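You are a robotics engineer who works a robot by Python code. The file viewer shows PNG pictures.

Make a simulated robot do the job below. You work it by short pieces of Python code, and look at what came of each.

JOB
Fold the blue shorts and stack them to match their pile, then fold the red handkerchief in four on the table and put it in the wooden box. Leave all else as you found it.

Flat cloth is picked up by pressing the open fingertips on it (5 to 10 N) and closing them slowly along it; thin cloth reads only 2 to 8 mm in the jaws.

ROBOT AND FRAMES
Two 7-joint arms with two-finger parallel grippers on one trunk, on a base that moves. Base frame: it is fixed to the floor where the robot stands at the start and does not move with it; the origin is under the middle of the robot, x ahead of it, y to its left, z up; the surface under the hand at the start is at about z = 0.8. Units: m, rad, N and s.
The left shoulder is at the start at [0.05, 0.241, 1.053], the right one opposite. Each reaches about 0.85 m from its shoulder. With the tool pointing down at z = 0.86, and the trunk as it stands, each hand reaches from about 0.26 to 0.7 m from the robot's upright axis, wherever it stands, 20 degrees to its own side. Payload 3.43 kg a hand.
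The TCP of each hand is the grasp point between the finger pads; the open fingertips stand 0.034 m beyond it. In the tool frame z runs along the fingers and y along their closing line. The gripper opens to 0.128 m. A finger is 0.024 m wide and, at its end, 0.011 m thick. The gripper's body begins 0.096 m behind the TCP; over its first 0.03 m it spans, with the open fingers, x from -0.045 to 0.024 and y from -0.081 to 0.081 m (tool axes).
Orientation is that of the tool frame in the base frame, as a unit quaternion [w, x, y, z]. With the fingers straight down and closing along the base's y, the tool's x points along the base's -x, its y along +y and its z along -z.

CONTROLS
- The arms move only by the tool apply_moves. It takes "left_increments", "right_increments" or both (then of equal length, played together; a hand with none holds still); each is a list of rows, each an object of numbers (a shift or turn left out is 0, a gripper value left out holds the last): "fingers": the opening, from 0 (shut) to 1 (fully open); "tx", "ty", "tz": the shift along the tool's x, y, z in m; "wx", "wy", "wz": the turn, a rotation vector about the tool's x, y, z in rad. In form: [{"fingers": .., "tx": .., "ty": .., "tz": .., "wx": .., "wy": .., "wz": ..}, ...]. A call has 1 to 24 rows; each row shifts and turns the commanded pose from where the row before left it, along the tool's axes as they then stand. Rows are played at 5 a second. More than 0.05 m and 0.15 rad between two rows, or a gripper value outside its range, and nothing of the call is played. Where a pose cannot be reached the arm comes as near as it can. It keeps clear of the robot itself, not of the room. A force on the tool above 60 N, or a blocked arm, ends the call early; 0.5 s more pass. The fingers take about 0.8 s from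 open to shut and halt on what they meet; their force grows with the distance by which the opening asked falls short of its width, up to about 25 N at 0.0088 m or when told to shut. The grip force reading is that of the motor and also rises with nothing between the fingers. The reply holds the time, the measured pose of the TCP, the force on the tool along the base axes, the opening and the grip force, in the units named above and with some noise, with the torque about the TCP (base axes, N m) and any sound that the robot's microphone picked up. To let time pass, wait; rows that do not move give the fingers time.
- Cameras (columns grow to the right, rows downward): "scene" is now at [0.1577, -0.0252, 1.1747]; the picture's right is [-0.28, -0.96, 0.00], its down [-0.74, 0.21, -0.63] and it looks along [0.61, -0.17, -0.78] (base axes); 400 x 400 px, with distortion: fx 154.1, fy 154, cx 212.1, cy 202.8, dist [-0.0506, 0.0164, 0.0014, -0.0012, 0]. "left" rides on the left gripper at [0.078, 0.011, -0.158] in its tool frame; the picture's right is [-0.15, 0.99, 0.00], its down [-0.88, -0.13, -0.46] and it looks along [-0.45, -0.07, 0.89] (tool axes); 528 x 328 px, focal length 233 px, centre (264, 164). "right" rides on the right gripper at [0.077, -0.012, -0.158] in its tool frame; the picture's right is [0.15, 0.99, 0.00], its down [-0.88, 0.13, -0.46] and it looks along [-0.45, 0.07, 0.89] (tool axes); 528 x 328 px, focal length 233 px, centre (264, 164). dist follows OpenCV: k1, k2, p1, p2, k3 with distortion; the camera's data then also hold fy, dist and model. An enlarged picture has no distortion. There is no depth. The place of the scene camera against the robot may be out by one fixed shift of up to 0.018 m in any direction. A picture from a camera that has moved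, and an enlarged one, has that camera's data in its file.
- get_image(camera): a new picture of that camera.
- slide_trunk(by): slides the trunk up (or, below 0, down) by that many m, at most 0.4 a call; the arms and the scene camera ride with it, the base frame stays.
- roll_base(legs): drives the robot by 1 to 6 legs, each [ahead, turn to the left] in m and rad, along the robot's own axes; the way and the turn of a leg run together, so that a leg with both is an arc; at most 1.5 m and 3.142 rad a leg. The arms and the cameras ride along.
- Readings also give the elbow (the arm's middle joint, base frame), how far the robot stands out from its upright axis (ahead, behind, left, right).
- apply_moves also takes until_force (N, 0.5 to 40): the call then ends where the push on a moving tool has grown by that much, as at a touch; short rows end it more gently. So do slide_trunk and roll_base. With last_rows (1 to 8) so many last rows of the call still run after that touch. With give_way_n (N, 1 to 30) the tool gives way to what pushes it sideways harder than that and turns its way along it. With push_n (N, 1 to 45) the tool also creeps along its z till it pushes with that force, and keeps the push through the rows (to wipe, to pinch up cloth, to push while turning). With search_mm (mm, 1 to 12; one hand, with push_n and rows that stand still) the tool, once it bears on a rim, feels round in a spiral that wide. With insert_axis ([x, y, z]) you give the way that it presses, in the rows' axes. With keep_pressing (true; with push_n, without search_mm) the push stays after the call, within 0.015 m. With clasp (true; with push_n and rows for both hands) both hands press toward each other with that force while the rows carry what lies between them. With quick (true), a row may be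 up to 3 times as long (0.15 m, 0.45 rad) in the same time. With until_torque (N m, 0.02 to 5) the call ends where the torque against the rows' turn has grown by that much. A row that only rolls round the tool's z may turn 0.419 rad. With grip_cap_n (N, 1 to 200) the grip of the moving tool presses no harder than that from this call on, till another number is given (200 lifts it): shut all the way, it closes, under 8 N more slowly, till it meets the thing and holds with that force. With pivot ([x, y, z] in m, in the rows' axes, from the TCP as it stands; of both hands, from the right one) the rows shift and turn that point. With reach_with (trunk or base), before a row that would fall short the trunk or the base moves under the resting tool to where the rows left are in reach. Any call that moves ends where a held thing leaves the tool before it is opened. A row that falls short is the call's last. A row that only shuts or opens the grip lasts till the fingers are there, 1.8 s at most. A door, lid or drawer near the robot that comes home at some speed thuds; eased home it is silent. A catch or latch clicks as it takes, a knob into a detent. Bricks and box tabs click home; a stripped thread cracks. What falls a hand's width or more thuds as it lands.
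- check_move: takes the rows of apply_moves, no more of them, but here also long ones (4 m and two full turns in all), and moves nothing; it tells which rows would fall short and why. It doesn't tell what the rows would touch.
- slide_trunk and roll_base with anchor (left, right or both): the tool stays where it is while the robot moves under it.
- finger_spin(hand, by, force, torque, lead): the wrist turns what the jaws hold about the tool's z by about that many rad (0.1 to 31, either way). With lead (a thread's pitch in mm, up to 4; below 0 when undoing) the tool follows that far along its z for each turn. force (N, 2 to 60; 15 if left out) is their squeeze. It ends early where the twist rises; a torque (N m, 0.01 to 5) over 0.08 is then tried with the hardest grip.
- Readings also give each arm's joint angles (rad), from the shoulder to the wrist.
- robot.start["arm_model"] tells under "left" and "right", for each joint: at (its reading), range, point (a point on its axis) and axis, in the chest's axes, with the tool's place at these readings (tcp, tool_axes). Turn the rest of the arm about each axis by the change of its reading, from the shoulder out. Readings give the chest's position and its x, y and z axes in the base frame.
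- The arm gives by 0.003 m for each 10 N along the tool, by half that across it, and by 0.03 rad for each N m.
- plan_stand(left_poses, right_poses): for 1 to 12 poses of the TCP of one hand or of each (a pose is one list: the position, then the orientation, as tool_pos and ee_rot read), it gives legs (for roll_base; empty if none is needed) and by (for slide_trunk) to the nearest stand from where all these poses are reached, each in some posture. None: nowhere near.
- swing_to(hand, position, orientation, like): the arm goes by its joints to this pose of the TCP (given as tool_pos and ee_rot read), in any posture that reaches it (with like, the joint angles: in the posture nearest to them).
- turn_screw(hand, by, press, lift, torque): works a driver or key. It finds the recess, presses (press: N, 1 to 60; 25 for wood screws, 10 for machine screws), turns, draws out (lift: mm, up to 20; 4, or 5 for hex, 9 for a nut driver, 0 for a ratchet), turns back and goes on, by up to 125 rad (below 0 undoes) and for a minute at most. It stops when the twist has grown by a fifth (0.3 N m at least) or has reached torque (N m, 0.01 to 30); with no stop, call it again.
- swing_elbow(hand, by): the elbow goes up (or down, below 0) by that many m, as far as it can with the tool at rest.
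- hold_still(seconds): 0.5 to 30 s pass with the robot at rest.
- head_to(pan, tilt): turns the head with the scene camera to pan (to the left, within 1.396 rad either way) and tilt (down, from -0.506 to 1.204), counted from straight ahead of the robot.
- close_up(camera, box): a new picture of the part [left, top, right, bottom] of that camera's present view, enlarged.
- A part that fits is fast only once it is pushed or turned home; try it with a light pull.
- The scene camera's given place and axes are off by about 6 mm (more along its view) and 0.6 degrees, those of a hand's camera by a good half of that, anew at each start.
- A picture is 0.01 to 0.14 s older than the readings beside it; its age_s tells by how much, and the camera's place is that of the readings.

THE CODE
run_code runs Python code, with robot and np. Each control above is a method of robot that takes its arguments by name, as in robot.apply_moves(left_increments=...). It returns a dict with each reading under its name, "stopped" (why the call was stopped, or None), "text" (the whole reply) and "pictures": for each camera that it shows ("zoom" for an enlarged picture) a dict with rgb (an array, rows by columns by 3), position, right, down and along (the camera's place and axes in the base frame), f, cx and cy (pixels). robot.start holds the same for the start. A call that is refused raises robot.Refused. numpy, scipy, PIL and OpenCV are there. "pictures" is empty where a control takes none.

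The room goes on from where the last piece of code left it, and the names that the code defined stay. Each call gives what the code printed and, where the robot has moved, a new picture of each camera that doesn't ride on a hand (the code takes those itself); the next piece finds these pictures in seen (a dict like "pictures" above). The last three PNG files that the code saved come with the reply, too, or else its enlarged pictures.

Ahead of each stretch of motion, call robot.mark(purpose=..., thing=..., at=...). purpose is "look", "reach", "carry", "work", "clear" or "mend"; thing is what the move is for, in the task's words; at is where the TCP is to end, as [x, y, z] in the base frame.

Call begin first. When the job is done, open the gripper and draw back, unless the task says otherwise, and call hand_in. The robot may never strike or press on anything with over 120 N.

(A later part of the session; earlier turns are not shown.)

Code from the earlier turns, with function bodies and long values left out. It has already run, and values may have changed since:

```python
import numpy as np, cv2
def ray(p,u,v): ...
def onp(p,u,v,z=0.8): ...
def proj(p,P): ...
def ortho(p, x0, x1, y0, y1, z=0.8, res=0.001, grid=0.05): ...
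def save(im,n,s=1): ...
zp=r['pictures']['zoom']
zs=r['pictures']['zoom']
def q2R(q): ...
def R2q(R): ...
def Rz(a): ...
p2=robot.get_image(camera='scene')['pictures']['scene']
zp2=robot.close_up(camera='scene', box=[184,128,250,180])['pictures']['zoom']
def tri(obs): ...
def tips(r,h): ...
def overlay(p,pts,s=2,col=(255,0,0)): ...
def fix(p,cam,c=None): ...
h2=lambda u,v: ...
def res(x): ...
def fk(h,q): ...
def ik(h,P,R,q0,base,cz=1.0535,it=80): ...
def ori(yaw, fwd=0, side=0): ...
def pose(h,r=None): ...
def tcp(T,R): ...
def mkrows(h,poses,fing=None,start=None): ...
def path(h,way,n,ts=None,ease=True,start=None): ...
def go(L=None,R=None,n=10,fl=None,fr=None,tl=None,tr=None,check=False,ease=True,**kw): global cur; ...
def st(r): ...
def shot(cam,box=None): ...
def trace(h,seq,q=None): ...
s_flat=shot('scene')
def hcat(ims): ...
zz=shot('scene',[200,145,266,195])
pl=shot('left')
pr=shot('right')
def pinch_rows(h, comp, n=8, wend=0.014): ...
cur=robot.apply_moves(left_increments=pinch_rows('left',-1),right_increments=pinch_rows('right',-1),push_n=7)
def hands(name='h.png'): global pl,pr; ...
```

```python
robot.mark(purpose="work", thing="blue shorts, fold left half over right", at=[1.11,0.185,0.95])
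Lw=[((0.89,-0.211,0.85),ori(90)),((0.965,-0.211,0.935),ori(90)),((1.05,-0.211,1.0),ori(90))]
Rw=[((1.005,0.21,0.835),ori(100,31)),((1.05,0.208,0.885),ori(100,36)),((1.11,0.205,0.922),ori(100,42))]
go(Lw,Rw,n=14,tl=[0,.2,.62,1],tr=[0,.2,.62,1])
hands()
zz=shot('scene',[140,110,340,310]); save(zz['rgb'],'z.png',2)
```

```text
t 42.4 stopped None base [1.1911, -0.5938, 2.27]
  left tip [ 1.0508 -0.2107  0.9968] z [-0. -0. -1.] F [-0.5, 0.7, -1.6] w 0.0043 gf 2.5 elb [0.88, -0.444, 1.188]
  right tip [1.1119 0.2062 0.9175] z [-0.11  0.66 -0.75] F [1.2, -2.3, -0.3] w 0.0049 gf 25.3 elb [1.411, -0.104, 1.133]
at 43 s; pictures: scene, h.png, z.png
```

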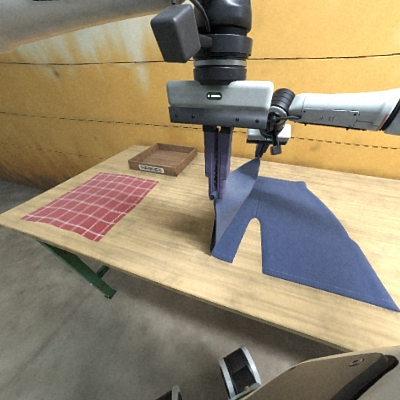

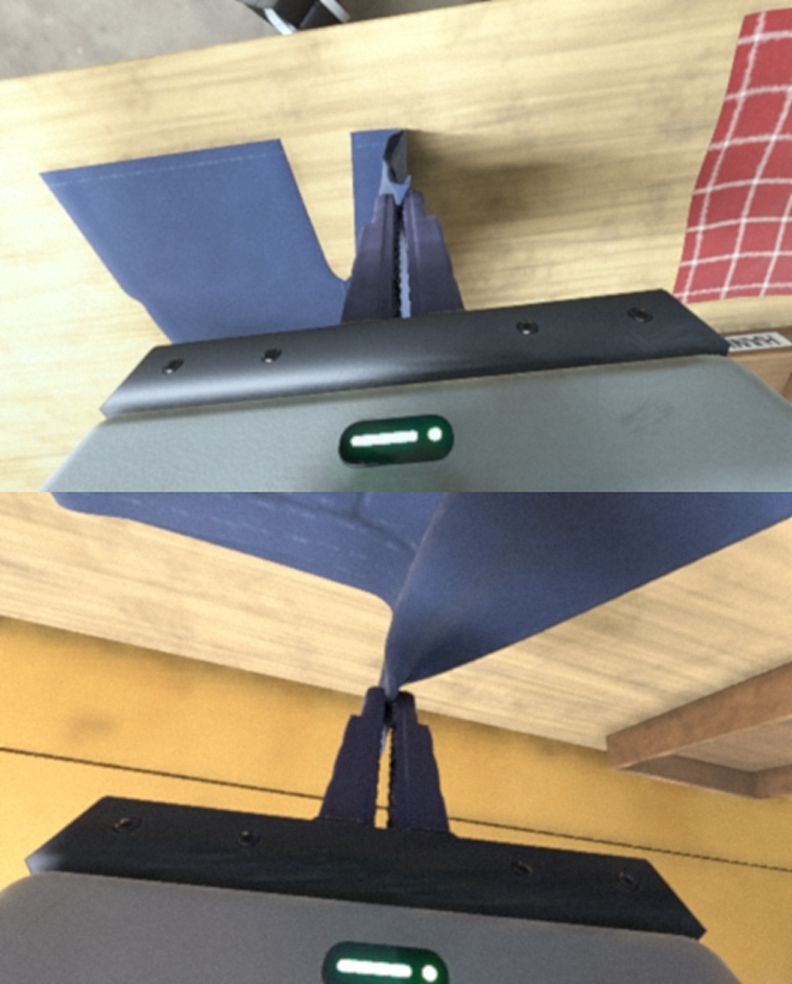

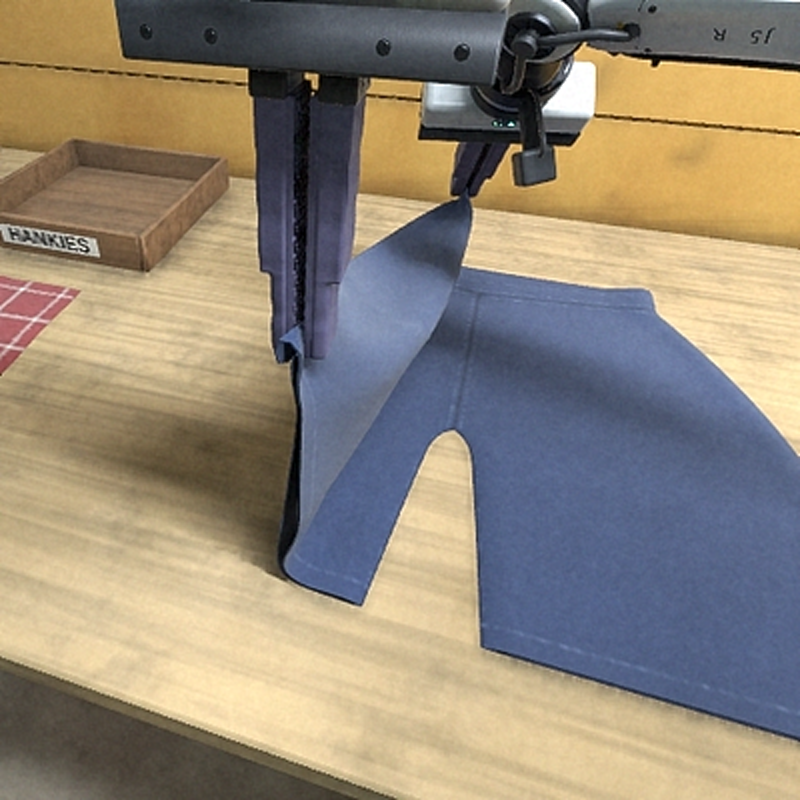

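```python
cur=robot.apply_moves(left_increments=[dict(fingers=0.0)]); st(cur)
```

```text
t 43.5 stopped None base [1.1911, -0.5938, 2.27]
  left tip [ 1.0504 -0.2106  0.9966] z [-0. -0. -1.] F [-0.6, 0.7, -1.5] w 0.0043 gf 2.8 elb [0.879, -0.444, 1.188]
  right tip [1.1119 0.2058 0.9176] z [-0.11  0.66 -0.75] F [1.6, -2.3, 0.4] w 0.0049 gf 24.9 elb [1.411, -0.104, 1.133]
at 44 s; pictures: scene
```

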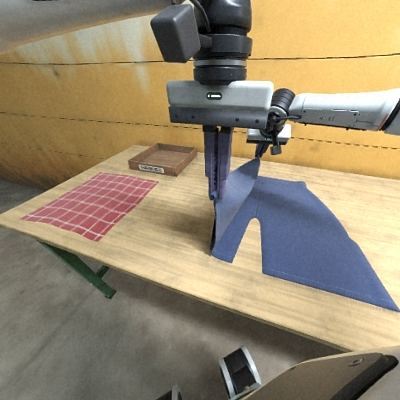

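```python
cur=robot.roll_base(legs=[[0.01,-0.515]],anchor='both'); st(cur)
hands()
Lw=[((1.148,-0.211,1.045),ori(90)),((1.22,-0.208,1.0),ori(90)),((1.275,-0.203,0.935),ori(90))]
Rw=[((1.16,0.206,0.928),ori(98,41)),((1.24,0.208,0.885),ori(93,35)),((1.303,0.21,0.823),ori(88,30))]
go(Lw,Rw,n=14,tl=[0,.35,.7,1],tr=[0,.3,.68,1],check=True)
```

```text
t 48.6 stopped None base [1.1873, -0.5789, 1.755]
  left tip [ 1.051  -0.2111  0.9965] z [ 0.   -0.01 -1.  ] F [0.9, 0.5, -1.4] w 0.0035 gf 24.8 elb [0.792, -0.337, 1.183]
  right tip [1.112  0.2055 0.9176] z [-0.11  0.66 -0.75] F [1.0, -1.4, -0.4] w 0.0046 gf 25.4 elb [1.348, -0.191, 1.112]
every row is in reach
at 49 s; pictures: scene, h.png
```

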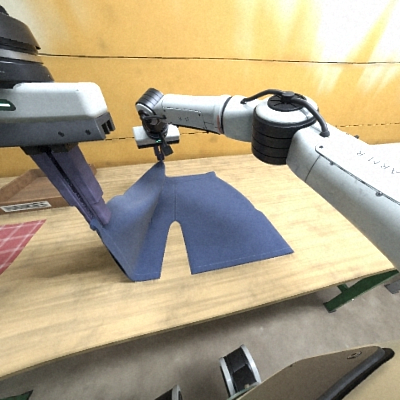

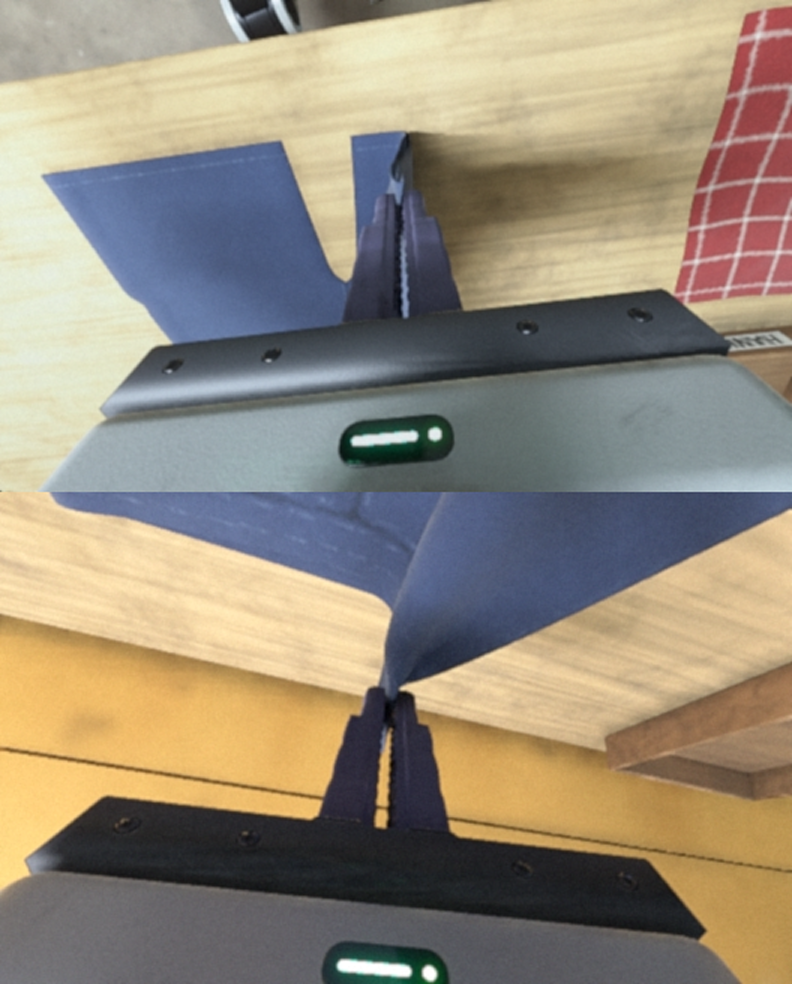

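```python
robot.mark(purpose="work", thing="blue shorts, fold left half over right", at=[1.302,0.193,0.852])
Lw=[((1.14,-0.207,1.06),ori(90)),((1.195,-0.204,1.04),ori(90)),((1.28,-0.20,0.955),ori(90))]
Rw=[((1.15,0.207,0.94),ori(98,41)),((1.225,0.209,0.895),ori(93,35)),((1.302,0.211,0.825),ori(88,30))]
go(Lw,Rw,n=16,tl=[0,.36,.64,1],tr=[0,.3,.64,1])
hands()
zz=shot('scene',[110,110,310,310]); save(zz['rgb'],'z.png',2)
save(ortho(pr,1.1,1.45,0.0,0.30,z=0.808,res=0.0005),'o.png')
```

```text
t 52.4 stopped None base [1.1873, -0.5789, 1.755]
  left tip [ 1.2705 -0.2007  0.9669] z [-0.  0. -1.] F [-0.4, 1.6, 0.2] w 0.0035 gf 24.5 elb [0.992, -0.311, 1.205]
  right tip [1.3018 0.2109 0.8247] z [ 0.02  0.5  -0.86] F [-0.7, -1.7, 0.6] w 0.0046 gf 24.7 elb [1.452, -0.182, 1.082]
at 53 s; pictures: scene, h.png, z.png, o.png
```

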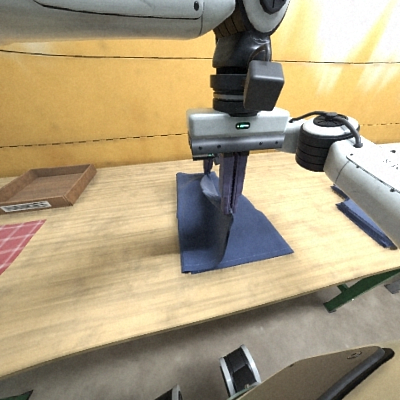

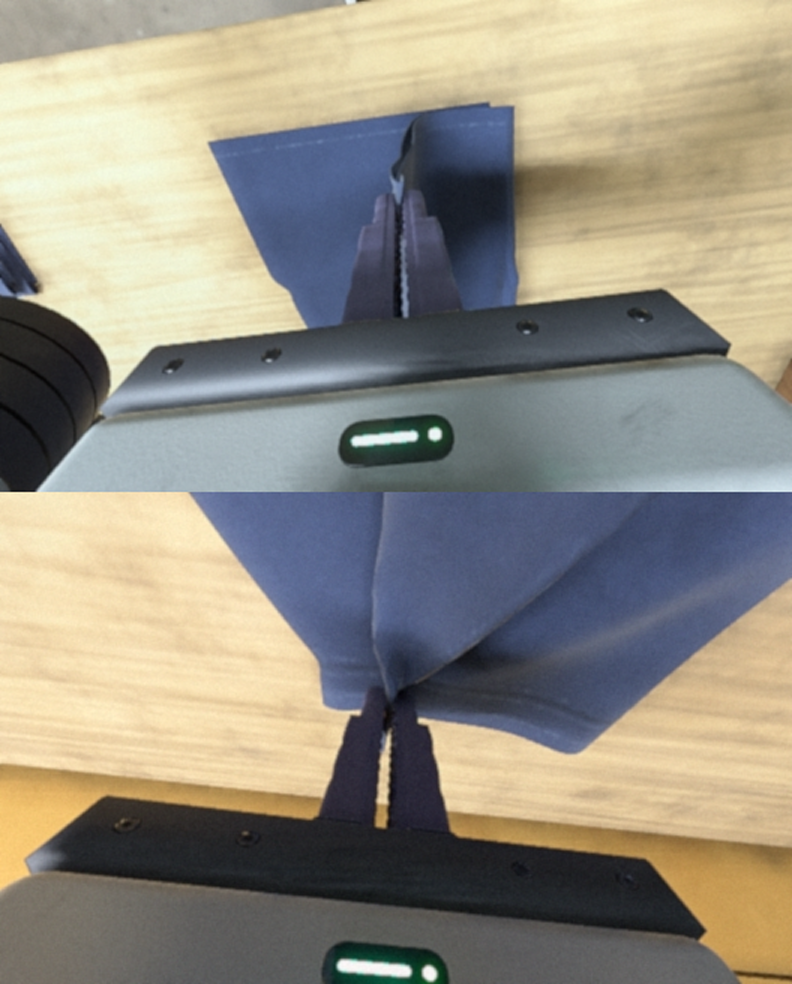

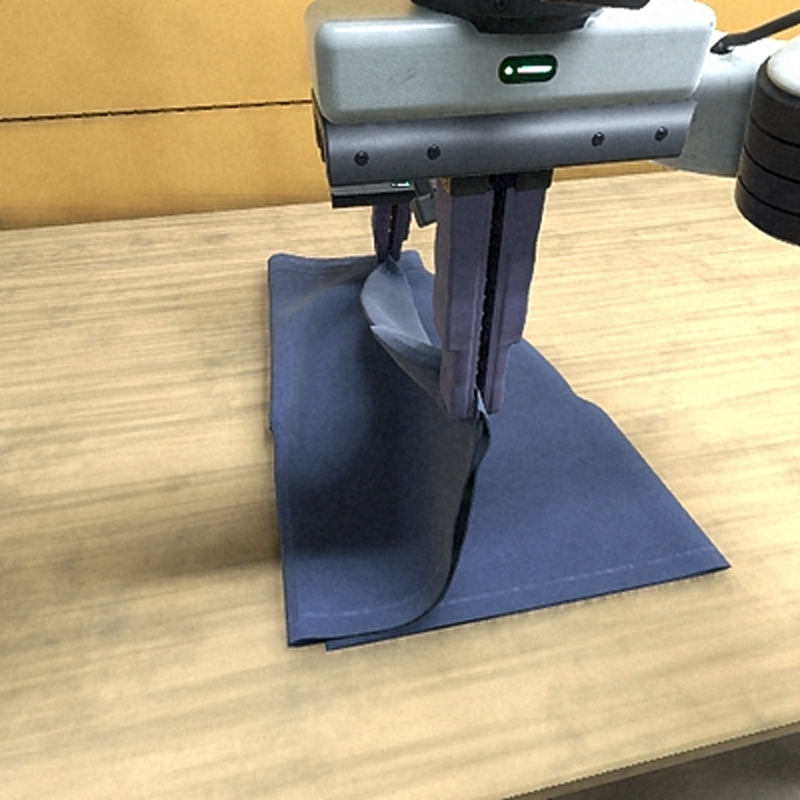

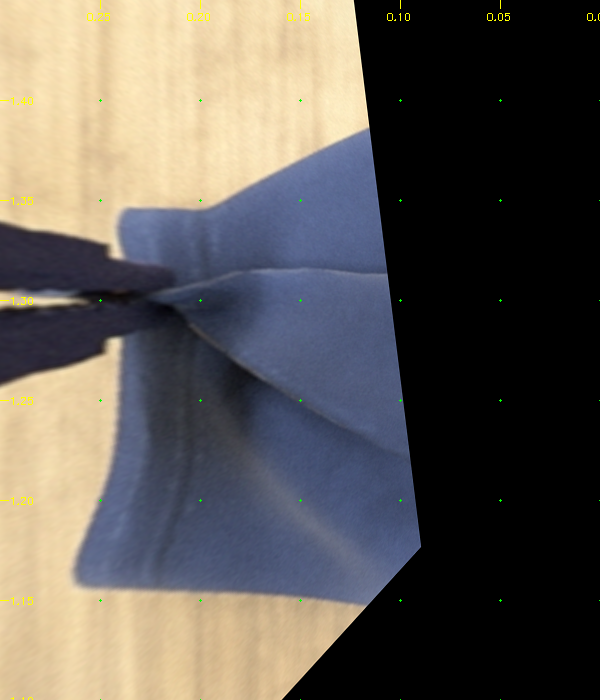

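```python
robot.mark(purpose="clear", thing="blue shorts, waist corner", at=[1.37,0.19,0.87])
T,R=pose('right')
ps_=[((1.303,0.211,0.823),R),((1.305,0.211,0.822),R),((1.31,0.211,0.822),R),((1.322,0.211,0.823),R),((1.338,0.211,0.825),R),((1.355,0.211,0.829),R),((1.37,0.21,0.838),R)]
cur=robot.apply_moves(right_increments=mkrows('right',ps_,[0.15,0.25,0.3,0.3,0.3,0.3,0.3])); st(cur)
hands()
zz=shot('scene',[150,140,290,280]); save(zz['rgb'],'z.png',2)
```

```text
t 55.1 stopped None base [1.1873, -0.5789, 1.755]
  left tip [ 1.2703 -0.2006  0.967 ] z [-0.  0. -1.] F [-0.4, 1.5, 0.3] w 0.0035 gf 25.2 elb [0.992, -0.311, 1.205]
  right tip [1.3705 0.2104 0.8383] z [ 0.02  0.5  -0.86] F [-0.8, -1.5, 0.0] w 0.0386 gf 0.0 elb [1.503, -0.193, 1.089]
at 56 s; pictures: scene, h.png, z.png
```

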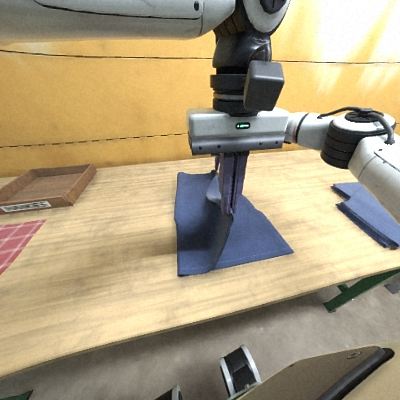

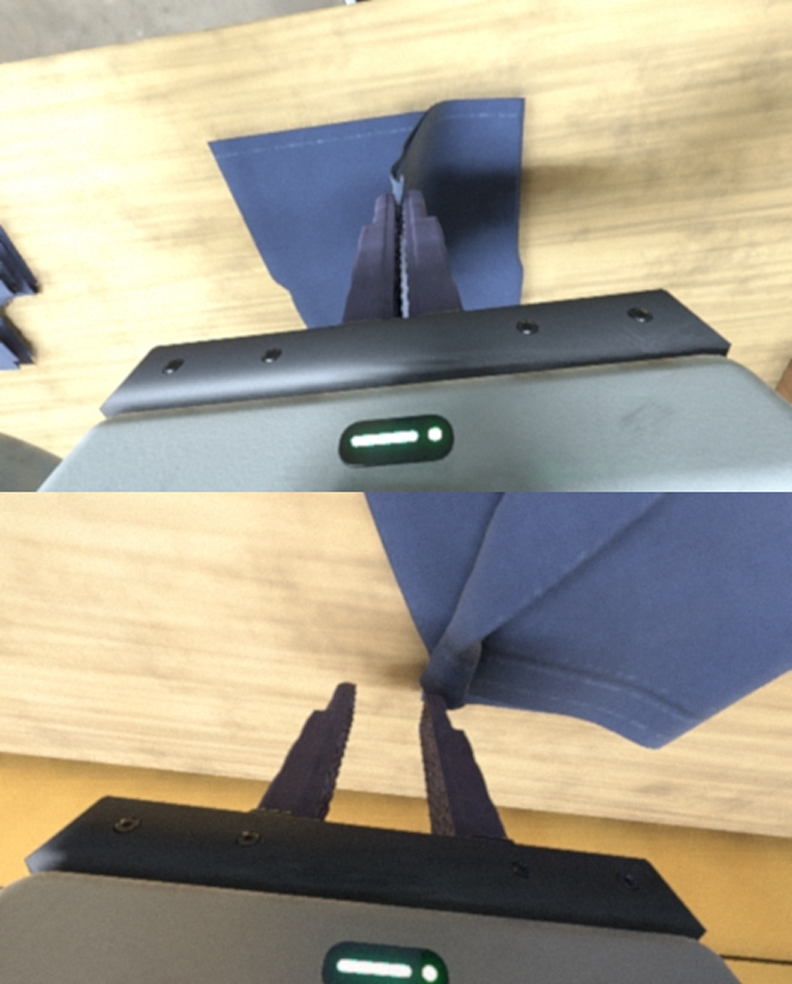

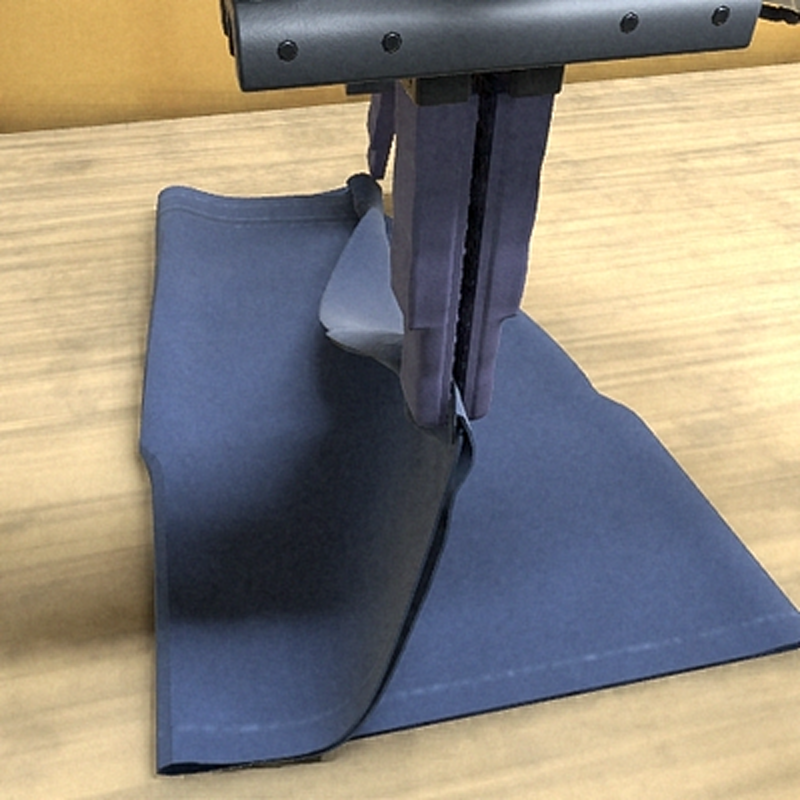

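```python
robot.mark(purpose="clear", thing="blue shorts", at=[1.64,-0.10,0.96])
go(None,[((1.45,0.16,0.89),ori(88,25)),((1.64,-0.10,0.93),ori(85,0))],n=12,fr=0.06/0.128)
robot.mark(purpose="work", thing="blue shorts, fold left half over right", at=[1.425,-0.211,0.854])
cur=robot.roll_base(legs=[[0.0,-0.44]],anchor='left'); st(cur)
Lw=[((1.36,-0.207,0.895),ori(90)),((1.424,-0.211,0.825),ori(88))]
go(Lw,None,n=10,check=True)
```

```text
t 58.8 stopped None base [1.1873, -0.5789, 1.755]
  left tip [ 1.2703 -0.2006  0.967 ] z [-0.  0. -1.] F [-0.5, 1.2, 0.4] w 0.0035 gf 24.6 elb [0.992, -0.311, 1.205]
  right tip [ 1.6391 -0.1002  0.9315] z [ 0.    0.01 -1.  ] F [0.0, 0.4, -0.2] w 0.06 gf 0.1 elb [1.701, -0.373, 1.089]
t 63.4 stopped None base [1.1887, -0.5819, 1.309]
  left tip [ 1.2724 -0.2015  0.9664] z [-0.01  0.   -1.  ] F [2.1, 0.5, -0.1] w 0.0035 gf 25.5 elb [0.974, -0.205, 1.212]
  right tip [ 1.8027 -0.3418  0.9308] z [ 0.  0. -1.] F [0.6, -0.6, 0.8] w 0.06 gf 0.0 elb [1.741, -0.614, 1.088]
every row is in reach
at 64 s; pictures: scene
```

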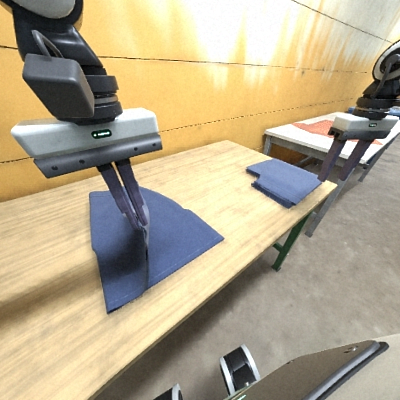

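```python
zpile=shot('scene',[235,140,335,225]); save(zpile['rgb'],'pile.png',2)
go(Lw,None,n=10)
pl=shot('left'); save(pl['rgb'],'h.png',1.5)
zz=shot('scene',[70,150,250,330]); save(zz['rgb'],'z.png',2)
```

```text
t 67.1 stopped None base [1.1887, -0.5819, 1.309]
  left tip [ 1.4243 -0.2119  0.8243] z [-0.  0. -1.] F [-0.4, 0.2, -0.6] w 0.0035 gf 24.0 elb [1.127, -0.217, 1.132]
  right tip [ 1.8028 -0.3419  0.9308] z [ 0.  0. -1.] F [0.3, 0.6, 0.4] w 0.06 gf 0.0 elb [1.741, -0.614, 1.088]
at 67 s; pictures: scene, pile.png, h.png, z.png
```

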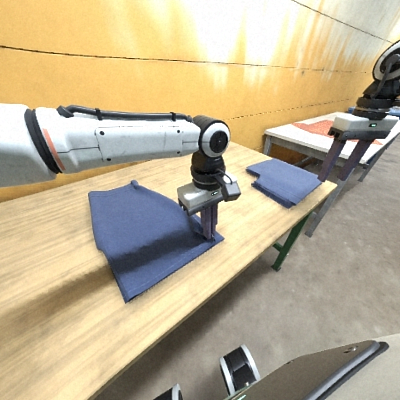

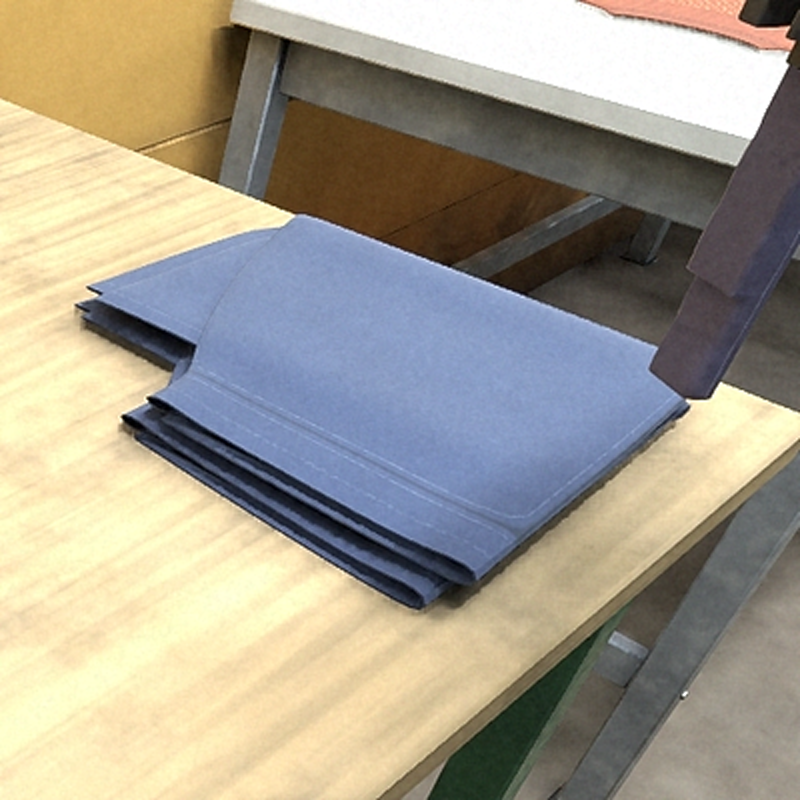

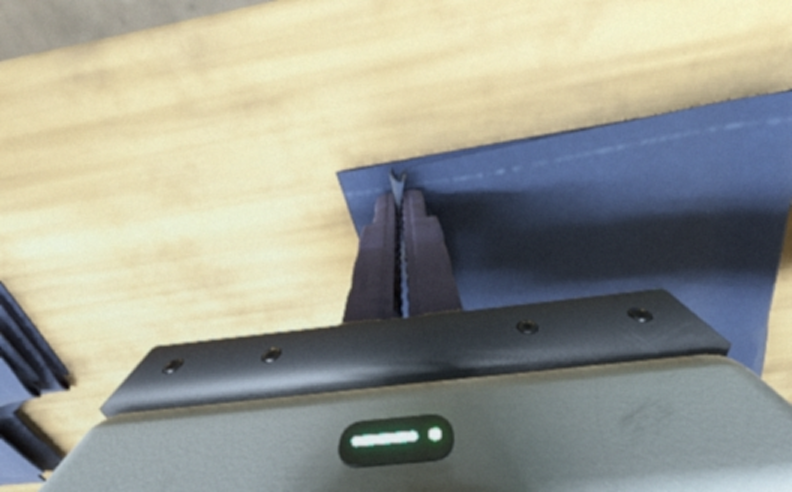

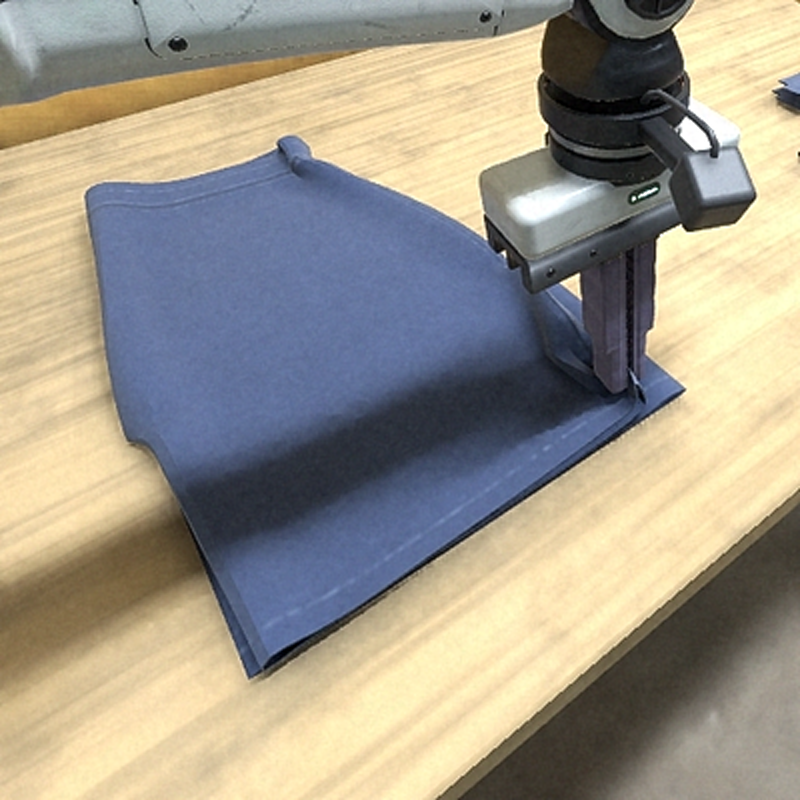

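```python
robot.mark(purpose="clear", thing="blue shorts, hem corner", at=[1.48,-0.21,0.88])
T,R=pose('left')
ps_=[((1.423,-0.213,0.817),R),((1.424,-0.213,0.815),R),((1.428,-0.213,0.815),R),((1.44,-0.213,0.815),R),((1.456,-0.213,0.816),R),((1.472,-0.212,0.820),R),((1.482,-0.21,0.835),R),((1.48,-0.205,0.86),R)]
go(ps_[-2:],None,n=6,check=True)
cur=robot.apply_moves(left_increments=mkrows('left',ps_,[0.0,0.15,0.25,0.25,0.25,0.25,0.25,0.25])); st(cur)
pl=shot('left'); save(pl['rgb'],'h.png',1.5)
zz=shot('scene',[70,150,250,330]); save(zz['rgb'],'z.png',2)
save(ortho(zz,1.05,1.55,-0.33,0.33,z=0.806,res=0.001),'o.png')
```

```text
left hand would fall short: row 2, 3 (row 2: the arm would meet the robot's body; short by 0.016 m and 0.0 rad; no clear posture reaches the last pose from here; it does with the tool turned by [-0.017, -0.262, 0.0] rad about the base axes; with reach_with the robot looks for a place from which the rows are in reach)
t 68.7 stopped None base [1.1887, -0.5819, 1.309]
  left tip [ 1.4446 -0.2129  0.8162] z [-0.  0. -1.] F [0.4, 0.0, 0.0] w 0.0325 gf 0.1 elb [1.147, -0.227, 1.12]
  right tip [ 1.8027 -0.3421  0.9308] z [ 0.  0. -1.] F [0.3, 0.6, 0.5] w 0.06 gf 0.0 elb [1.741, -0.614, 1.088]
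at 69 s; pictures: scene, h.png, z.png, o.png
```

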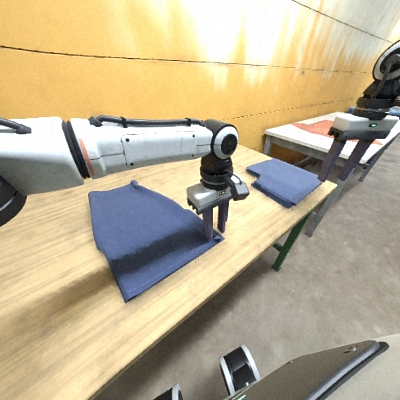

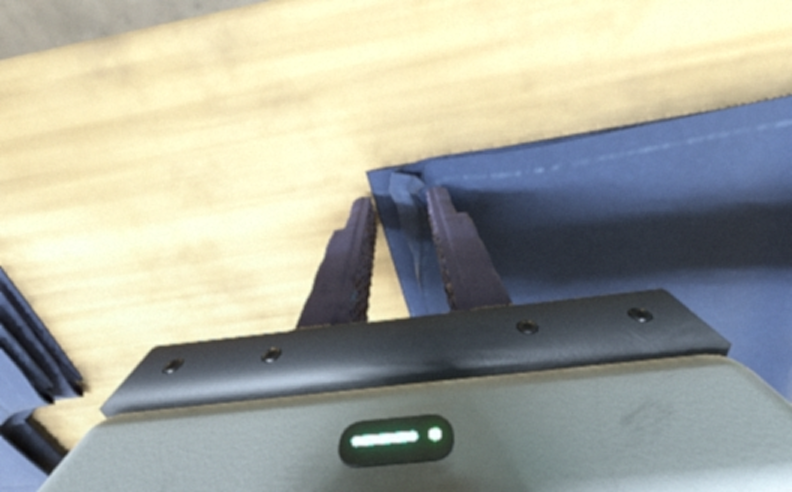

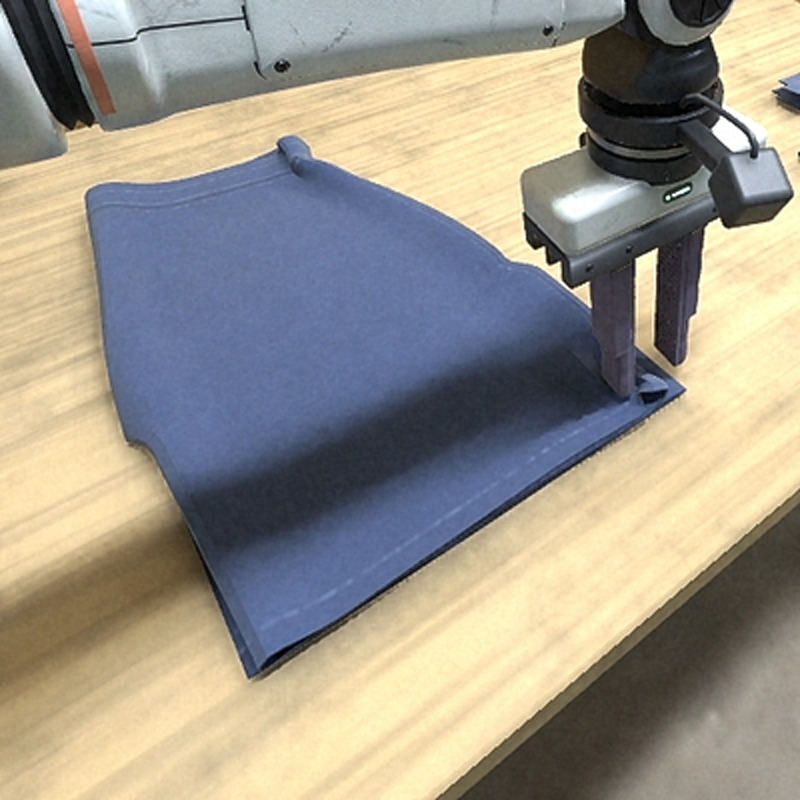

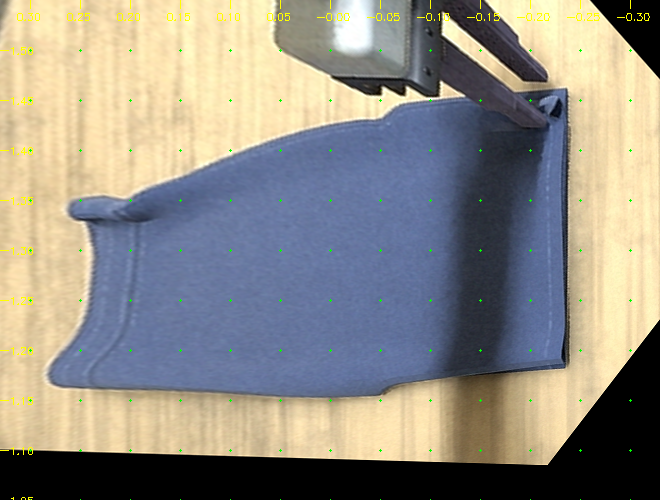

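```python
Lw=[((1.47,-0.213,0.8135),ori(88,0,-8)),((1.497,-0.213,0.8165),ori(88,0,-15)),((1.50,-0.20,0.86),ori(88,0,-18))]
go(Lw,None,n=8,tl=[0,.35,.68,1],check=True)
go(Lw,None,n=8,tl=[0,.35,.68,1])
pl=shot('left'); save(pl['rgb'],'h.png',1.5)
zz=shot('scene',[70,150,250,330]); save(zz['rgb'],'z.png',2)
z2=shot('scene',[105,165,171,215]); save(z2['rgb'],'z2.png',2)
```

```text
every row is in reach
t 70.7 stopped None base [1.1887, -0.5819, 1.309]
  left tip [ 1.4999 -0.2002  0.8609] z [ 0.31 -0.01 -0.95] F [1.4, 0.3, -0.2] w 0.0325 gf 0.0 elb [1.115, -0.21, 1.13]
  right tip [ 1.8027 -0.3421  0.9309] z [ 0.  0. -1.] F [0.1, 0.4, 0.4] w 0.06 gf 0.1 elb [1.741, -0.614, 1.087]
at 71 s; pictures: scene, h.png, z.png, z2.png
```

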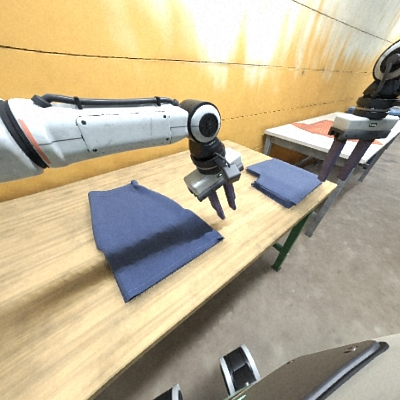

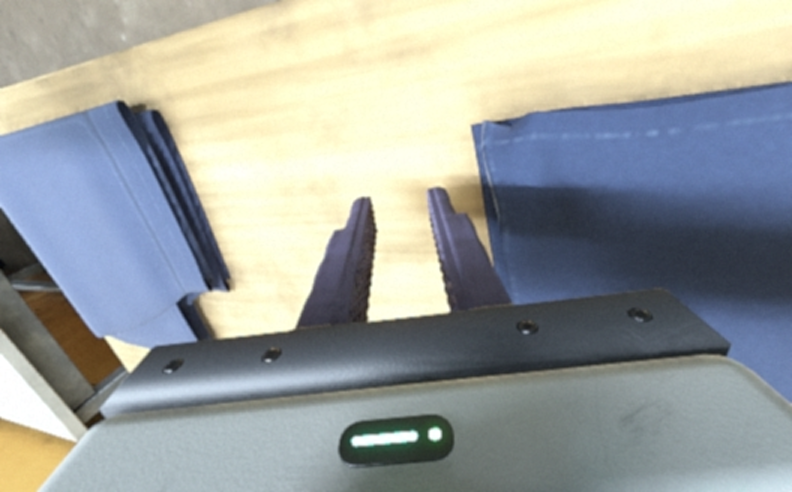

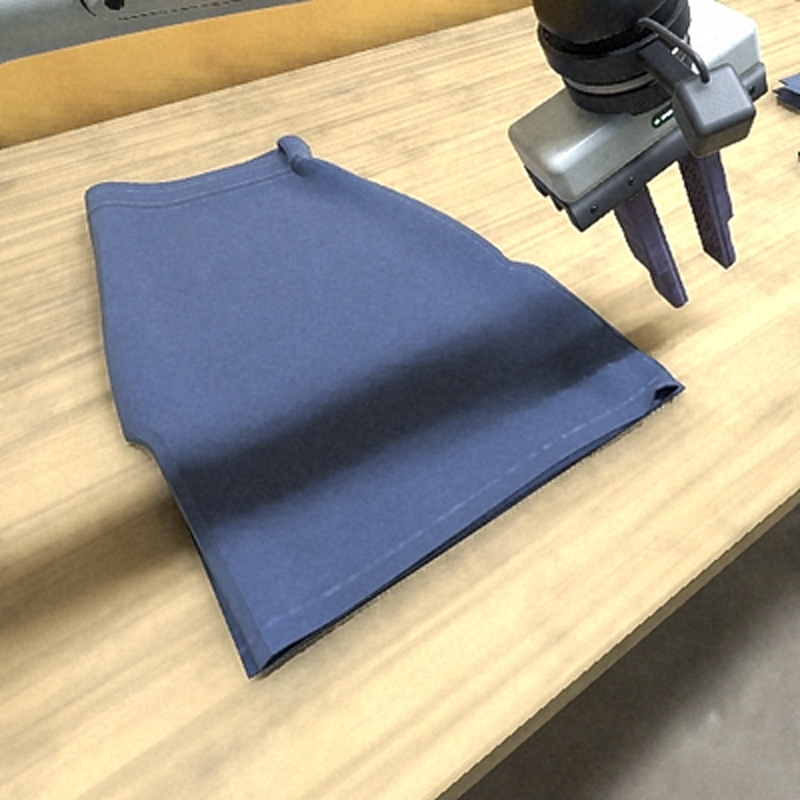

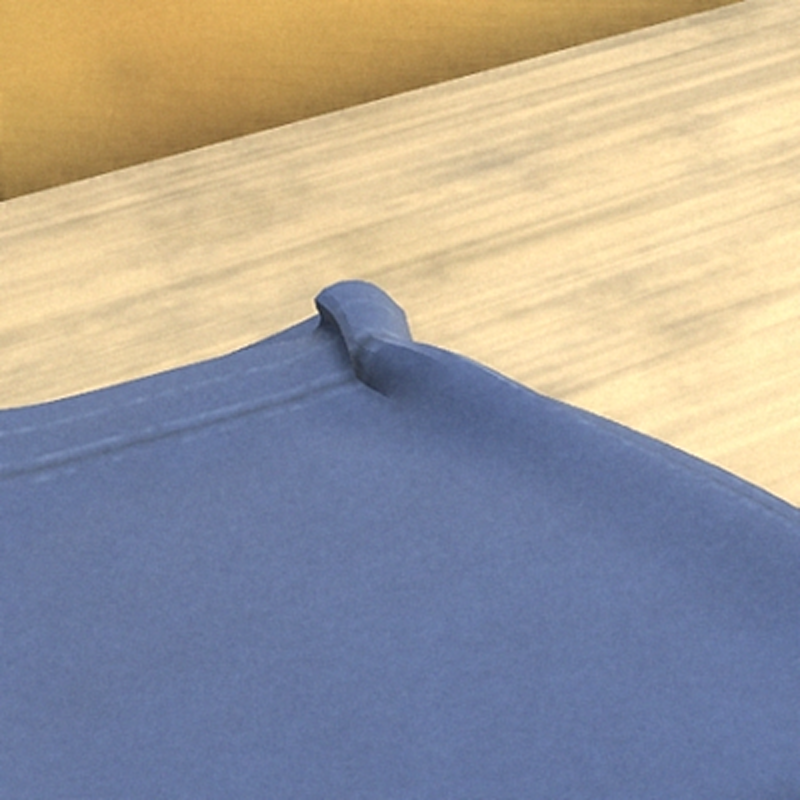

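```python
fzp=fix(zp,'scene'); fzp2=fix(zp2,'scene')
obs={'A':[(zpile,476,578),(fzp2,421,470),(fzp,627,418),(pl,121*2/1.5,101*2/1.5)],'B':[(zpile,148,398),(fzp2,186,405),(fzp,355,432),(pl,209*2/1.5,291*2/1.5)],'C':[(zpile,88,288),(fzp2,141,356),(fzp,175,428)],
'D':[(zpile,300,214),(fzp2,333,297),(fzp,205,346)],'E':[(fzp2,643,358),(fzp,553,322)],
'A2':[(zpile,422,604),(fzp2,389,500),(fzp,622,455)],'B2':[(zpile,122,417),(fzp2,168,430),(fzp,342,470)],'C2':[(zpile,76,305),(fzp2,135,377),(fzp,172,459)]}
for k,v in obs.items(): print(k,tri([(p_,u/2,w/2) for p_,u,w in v]))
save(hcat([ortho(zpile,1.65,2.15,-0.36,0.14,z=0.825,res=0.001),ortho(fzp2,1.65,2.15,-0.36,0.14,z=0.825,res=0.001),ortho(pl,1.65,2.15,-0.36,0.14,z=0.825,res=0.001)]),'o.png')
save(ortho(zz,1.05,1.55,-0.33,0.33,z=0.806,res=0.001),'o2.png')
```

```text
A (array([ 1.7502, -0.2914,  0.8181]), [array([-0.9,  1.8]), array([-0.2,  1.6]), array([ 0.2, -1.3]), array([-1.8,  1.1])])
B (array([ 1.7487, -0.1011,  0.8213]), [array([1.6, 0.2]), array([-0.5,  0.1]), array([-0.3, -0.4]), array([0.6, 0.2])])
C (array([1.8289, 0.0184, 0.8136]), [array([0.1, 0.1]), array([ 0., -0.]), array([-0.1, -0.1])])
D (array([ 2.0052, -0.0134,  0.8256]), [array([-0.7,  1.3]), array([ 0.6, -0.6]), array([-0.4, -0.8])])
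E (array([ 2.0113, -0.2823,  0.8252]), [array([0. , 0.9]), array([-0.2, -1. ])])
A2 (array([ 1.7345, -0.2807,  0.8025]), [array([0.3, 2.2]), array([0.3, 1. ]), array([-1.5, -2.3])])
B2 (array([ 1.7456, -0.0872,  0.8024]), [array([0.4, 0.4]), array([-0.1,  0.6]), array([-0.5, -1. ])])
C2 (array([1.8291, 0.0259, 0.7973]), [array([0.1, 0.7]), array([0. , 0.1]), array([-0.5, -0.8])])
at 71 s; pictures: o.png, o2.png
```

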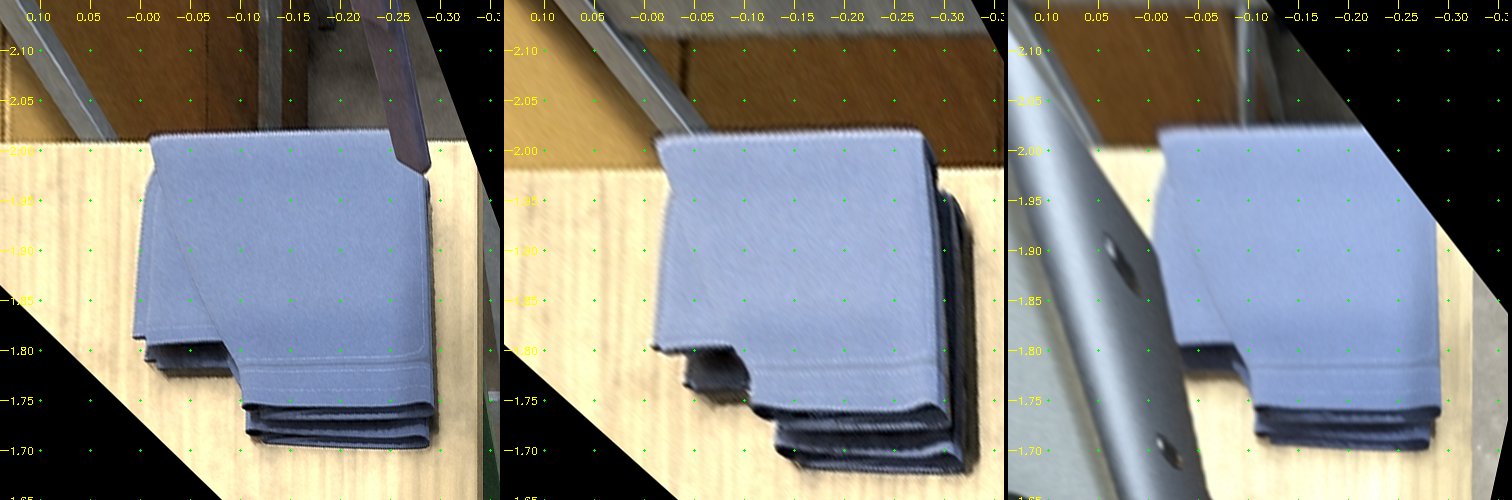

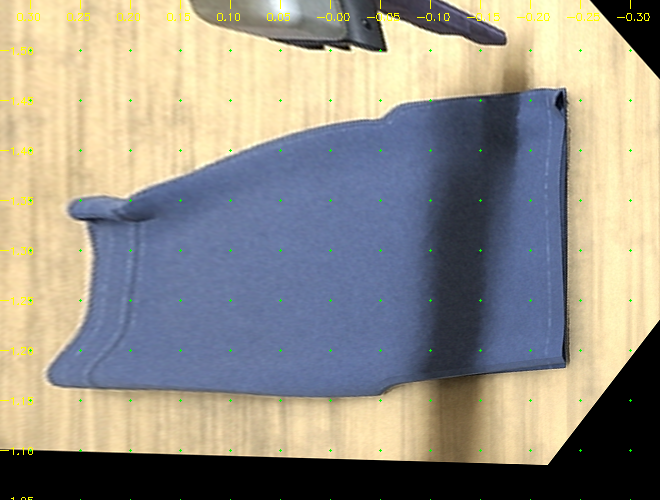

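```python
fzs=fix(zs,'scene'); fp2=fix(p2,'scene')
X,e=tri([(fzp2,325/2,163/2),(fzs,95/2,120/2)]); print('next table wall corner',X,e)
print('next table aisle corner',onp(fzp,520/2,250/2,X[2]))
print('our corner',onp(fzp2,738/2,395/2,0.797),onp(fzp,597/2,352/2,0.797))
s=shot('scene'); save(s['rgb'],'a.png',2)
print('leg foot',onp(fp2,231,225,0),onp(s,276,269,0),'next leg foot',onp(s,309,234,0))
save(ortho(s,1.6,3.2,-1.3,0.3,z=0,res=0.002,grid=0.1),'o.png')
```

```text
next table wall corner [2.5171 0.4238 0.7921] [array([0.1, 0.6]), array([-0.2, -0.4])]
next table aisle corner [ 2.49   -0.3254  0.7921]
our corner [ 2.0678 -0.3278  0.797 ] [ 2.0466 -0.321   0.797 ]
leg foot [ 2.0115 -0.2876  0.    ] [ 2.014  -0.2871  0.    ] next leg foot [ 2.564  -0.2796  0.    ]
at 71 s; pictures: a.png, o.png
```

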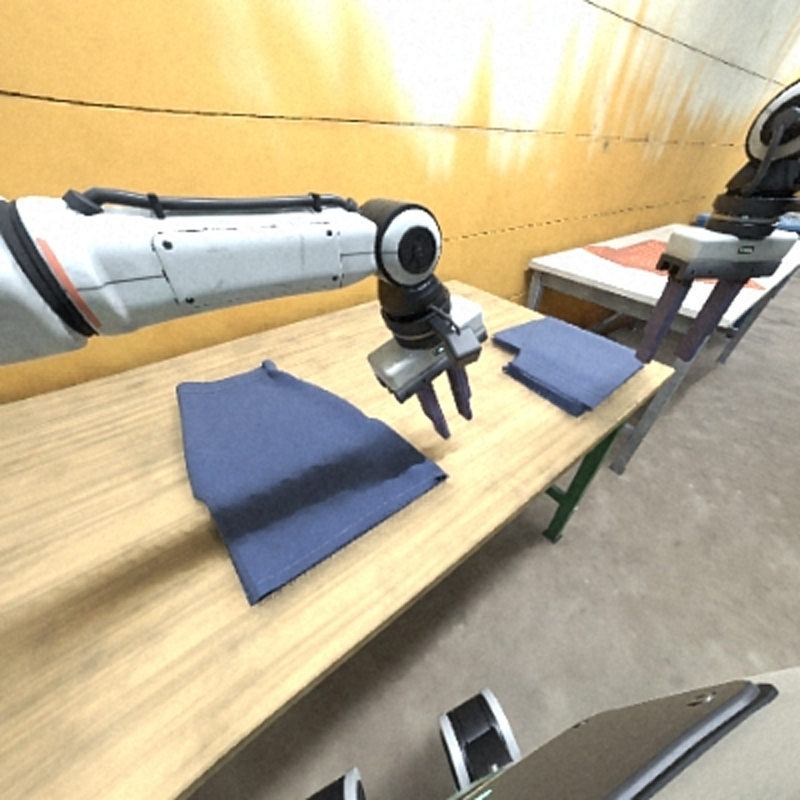

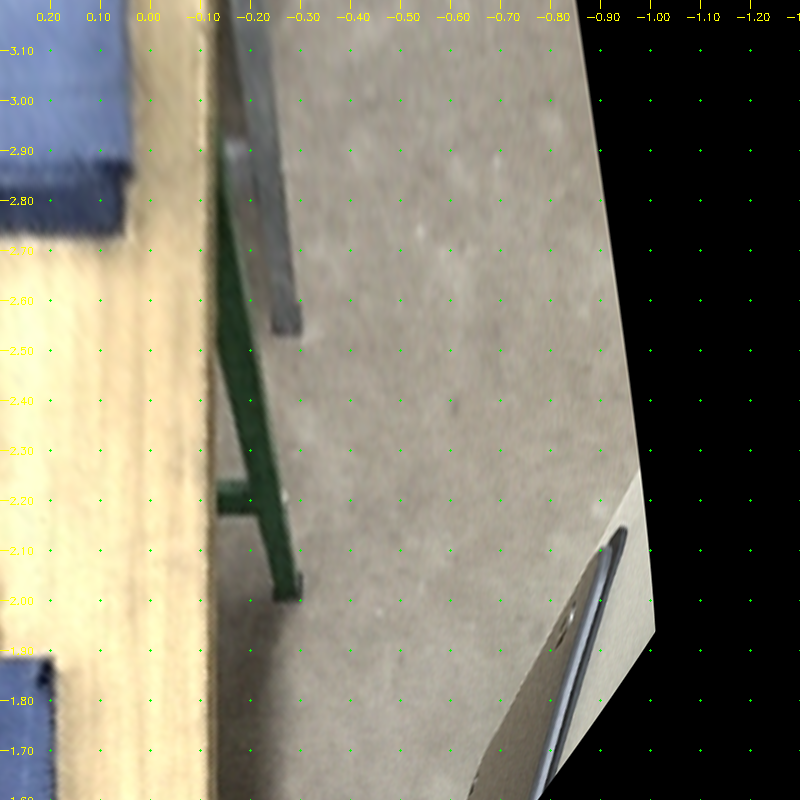

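```python
def segd(a,b,c,d):
    t=np.linspace(0,1,12)[:,None]; A=a+t*(b-a); B=c+t*(d-c)
    return np.min(np.linalg.norm(A[:,None]-B[None],axis=2))
def boxd(P,b,lo,hi):
    q=(Rz(b[2]).T@np.array([P[0]-b[0],P[1]-b[1],0]))[:2]
    return np.linalg.norm(np.maximum(np.maximum(np.array(lo)-q,q-np.array(hi)),0))
legs=[(x,y) for x in (2.0,2.045,2.53,2.58) for y in (-0.30,-0.25)]
edge=[(x,-0.333) for x in np.arange(1.6,2.07,0.02)]+[(2.067,-0.333),(2.49,-0.325)]
qL=trace('left',[((1.178,-0.035,0.81),ori(45),(1.1887,-0.5819,75)),((1.178,-0.035,0.81),ori(0),(1.1887,-0.5819,75)),((1.178,-0.035,1.1),ori(0,0,50),(1.1887,-0.5819,75))])
qR=trace('right',[((1.5,-0.1,0.88),ori(120),(1.1887,-0.5819,75)),((1.405,-0.035,0.81),ori(180),(1.1887,-0.5819,75)),((1.405,-0.035,1.1),ori(180,0,-50),(1.1887,-0.5819,75))])
out=[]
for hd in (105,115,125,135):
  for xb in (2.15,2.2,2.25,2.3,2.35):
    for yb in (-0.58,-0.62,-0.66):
        b=(xb,yb,np.radians(hd))
        c1=min(boxd(l,b,(-0.28,-0.27),(0.25,0.27)) for l in legs); c2=min(boxd(e,b,(-0.28,-0.18),(0.16,0.18)) for e in edge)
        if c1<0.035 or c2<0.03: continue
        ql,qr=qL,qR; worst=0; m2=9; m4=9; dd=9
        for (x_,z_,th) in ((1.76,1.09,62),(1.99,0.85,52)):
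            Rl,Rr=ori(90,0,th),ori(270,0,-th)
            ql,e1,pL=ik('left',tcp((x_,-0.264,z_),Rl),Rl,ql,b); qr,e2,pR=ik('right',tcp((x_,-0.037,z_),Rr),Rr,qr,b)
            worst=max(worst,e1,e2); m2=min(m2,ql[1],qr[1]); m4=min(m4,ql[3],qr[3])
            dd=min(dd,segd(pL[5],pL[3],pR[5],pR[3]),segd(pL[5],pL[3],pR[1],pR[3]))
        if worst<0.002: print(hd,xb,yb,'clear %.3f %.3f  minq2 %.2f minq4 %.2f arms %.2f'%(c1,c2,m2,m4,dd),np.round(ql,1),np.round(qr,1))
```

```text
left [ 1.178 -0.035  0.81 ] hd 75 err 0.0000 q [ 1.79  0.5  -1.83  1.44  1.78 -1.45  0.38] elb [ 0.91 -0.17  1.11] wr [ 1.18 -0.03  1.08]
left [ 1.178 -0.035  0.81 ] hd 75 err 0.0001 q [ 1.77  0.51 -1.78  1.44  1.76 -1.48 -0.4 ] elb [ 0.91 -0.17  1.1 ] wr [ 1.18 -0.04  1.08]
left [ 1.178 -0.035  1.1  ] hd 75 err 0.0000 q [ 2.35  0.55 -1.69  1.93  1.42 -1.64 -0.01] elb [ 0.88 -0.24  1.24] wr [ 1.18 -0.24  1.27]
right [ 1.5  -0.1   0.88] hd 75 err 0.0344 q [ 1.64  0.51 -1.37  1.34 -1.57  1.81 -2.98] elb [ 1.64 -0.36  1.08] wr [ 1.5  -0.11  1.15]
right [ 1.405 -0.035  0.81 ] hd 75 err 0.3105 q [ 1.72  0.35 -1.73  1.32 -1.48  1.42 -2.98] elb [ 1.6  -0.33  1.1 ] wr [ 1.42 -0.09  1.08]
right [ 1.405 -0.035  1.1  ] hd 75 err 0.0874 q [ 2.89  0.19 -2.55  1.97 -1.61  0.38 -2.98] elb [ 1.51 -0.52  1.35] wr [ 1.39 -0.27  1.22]
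at 71 s; pictures: none, as the robot has not moved
```

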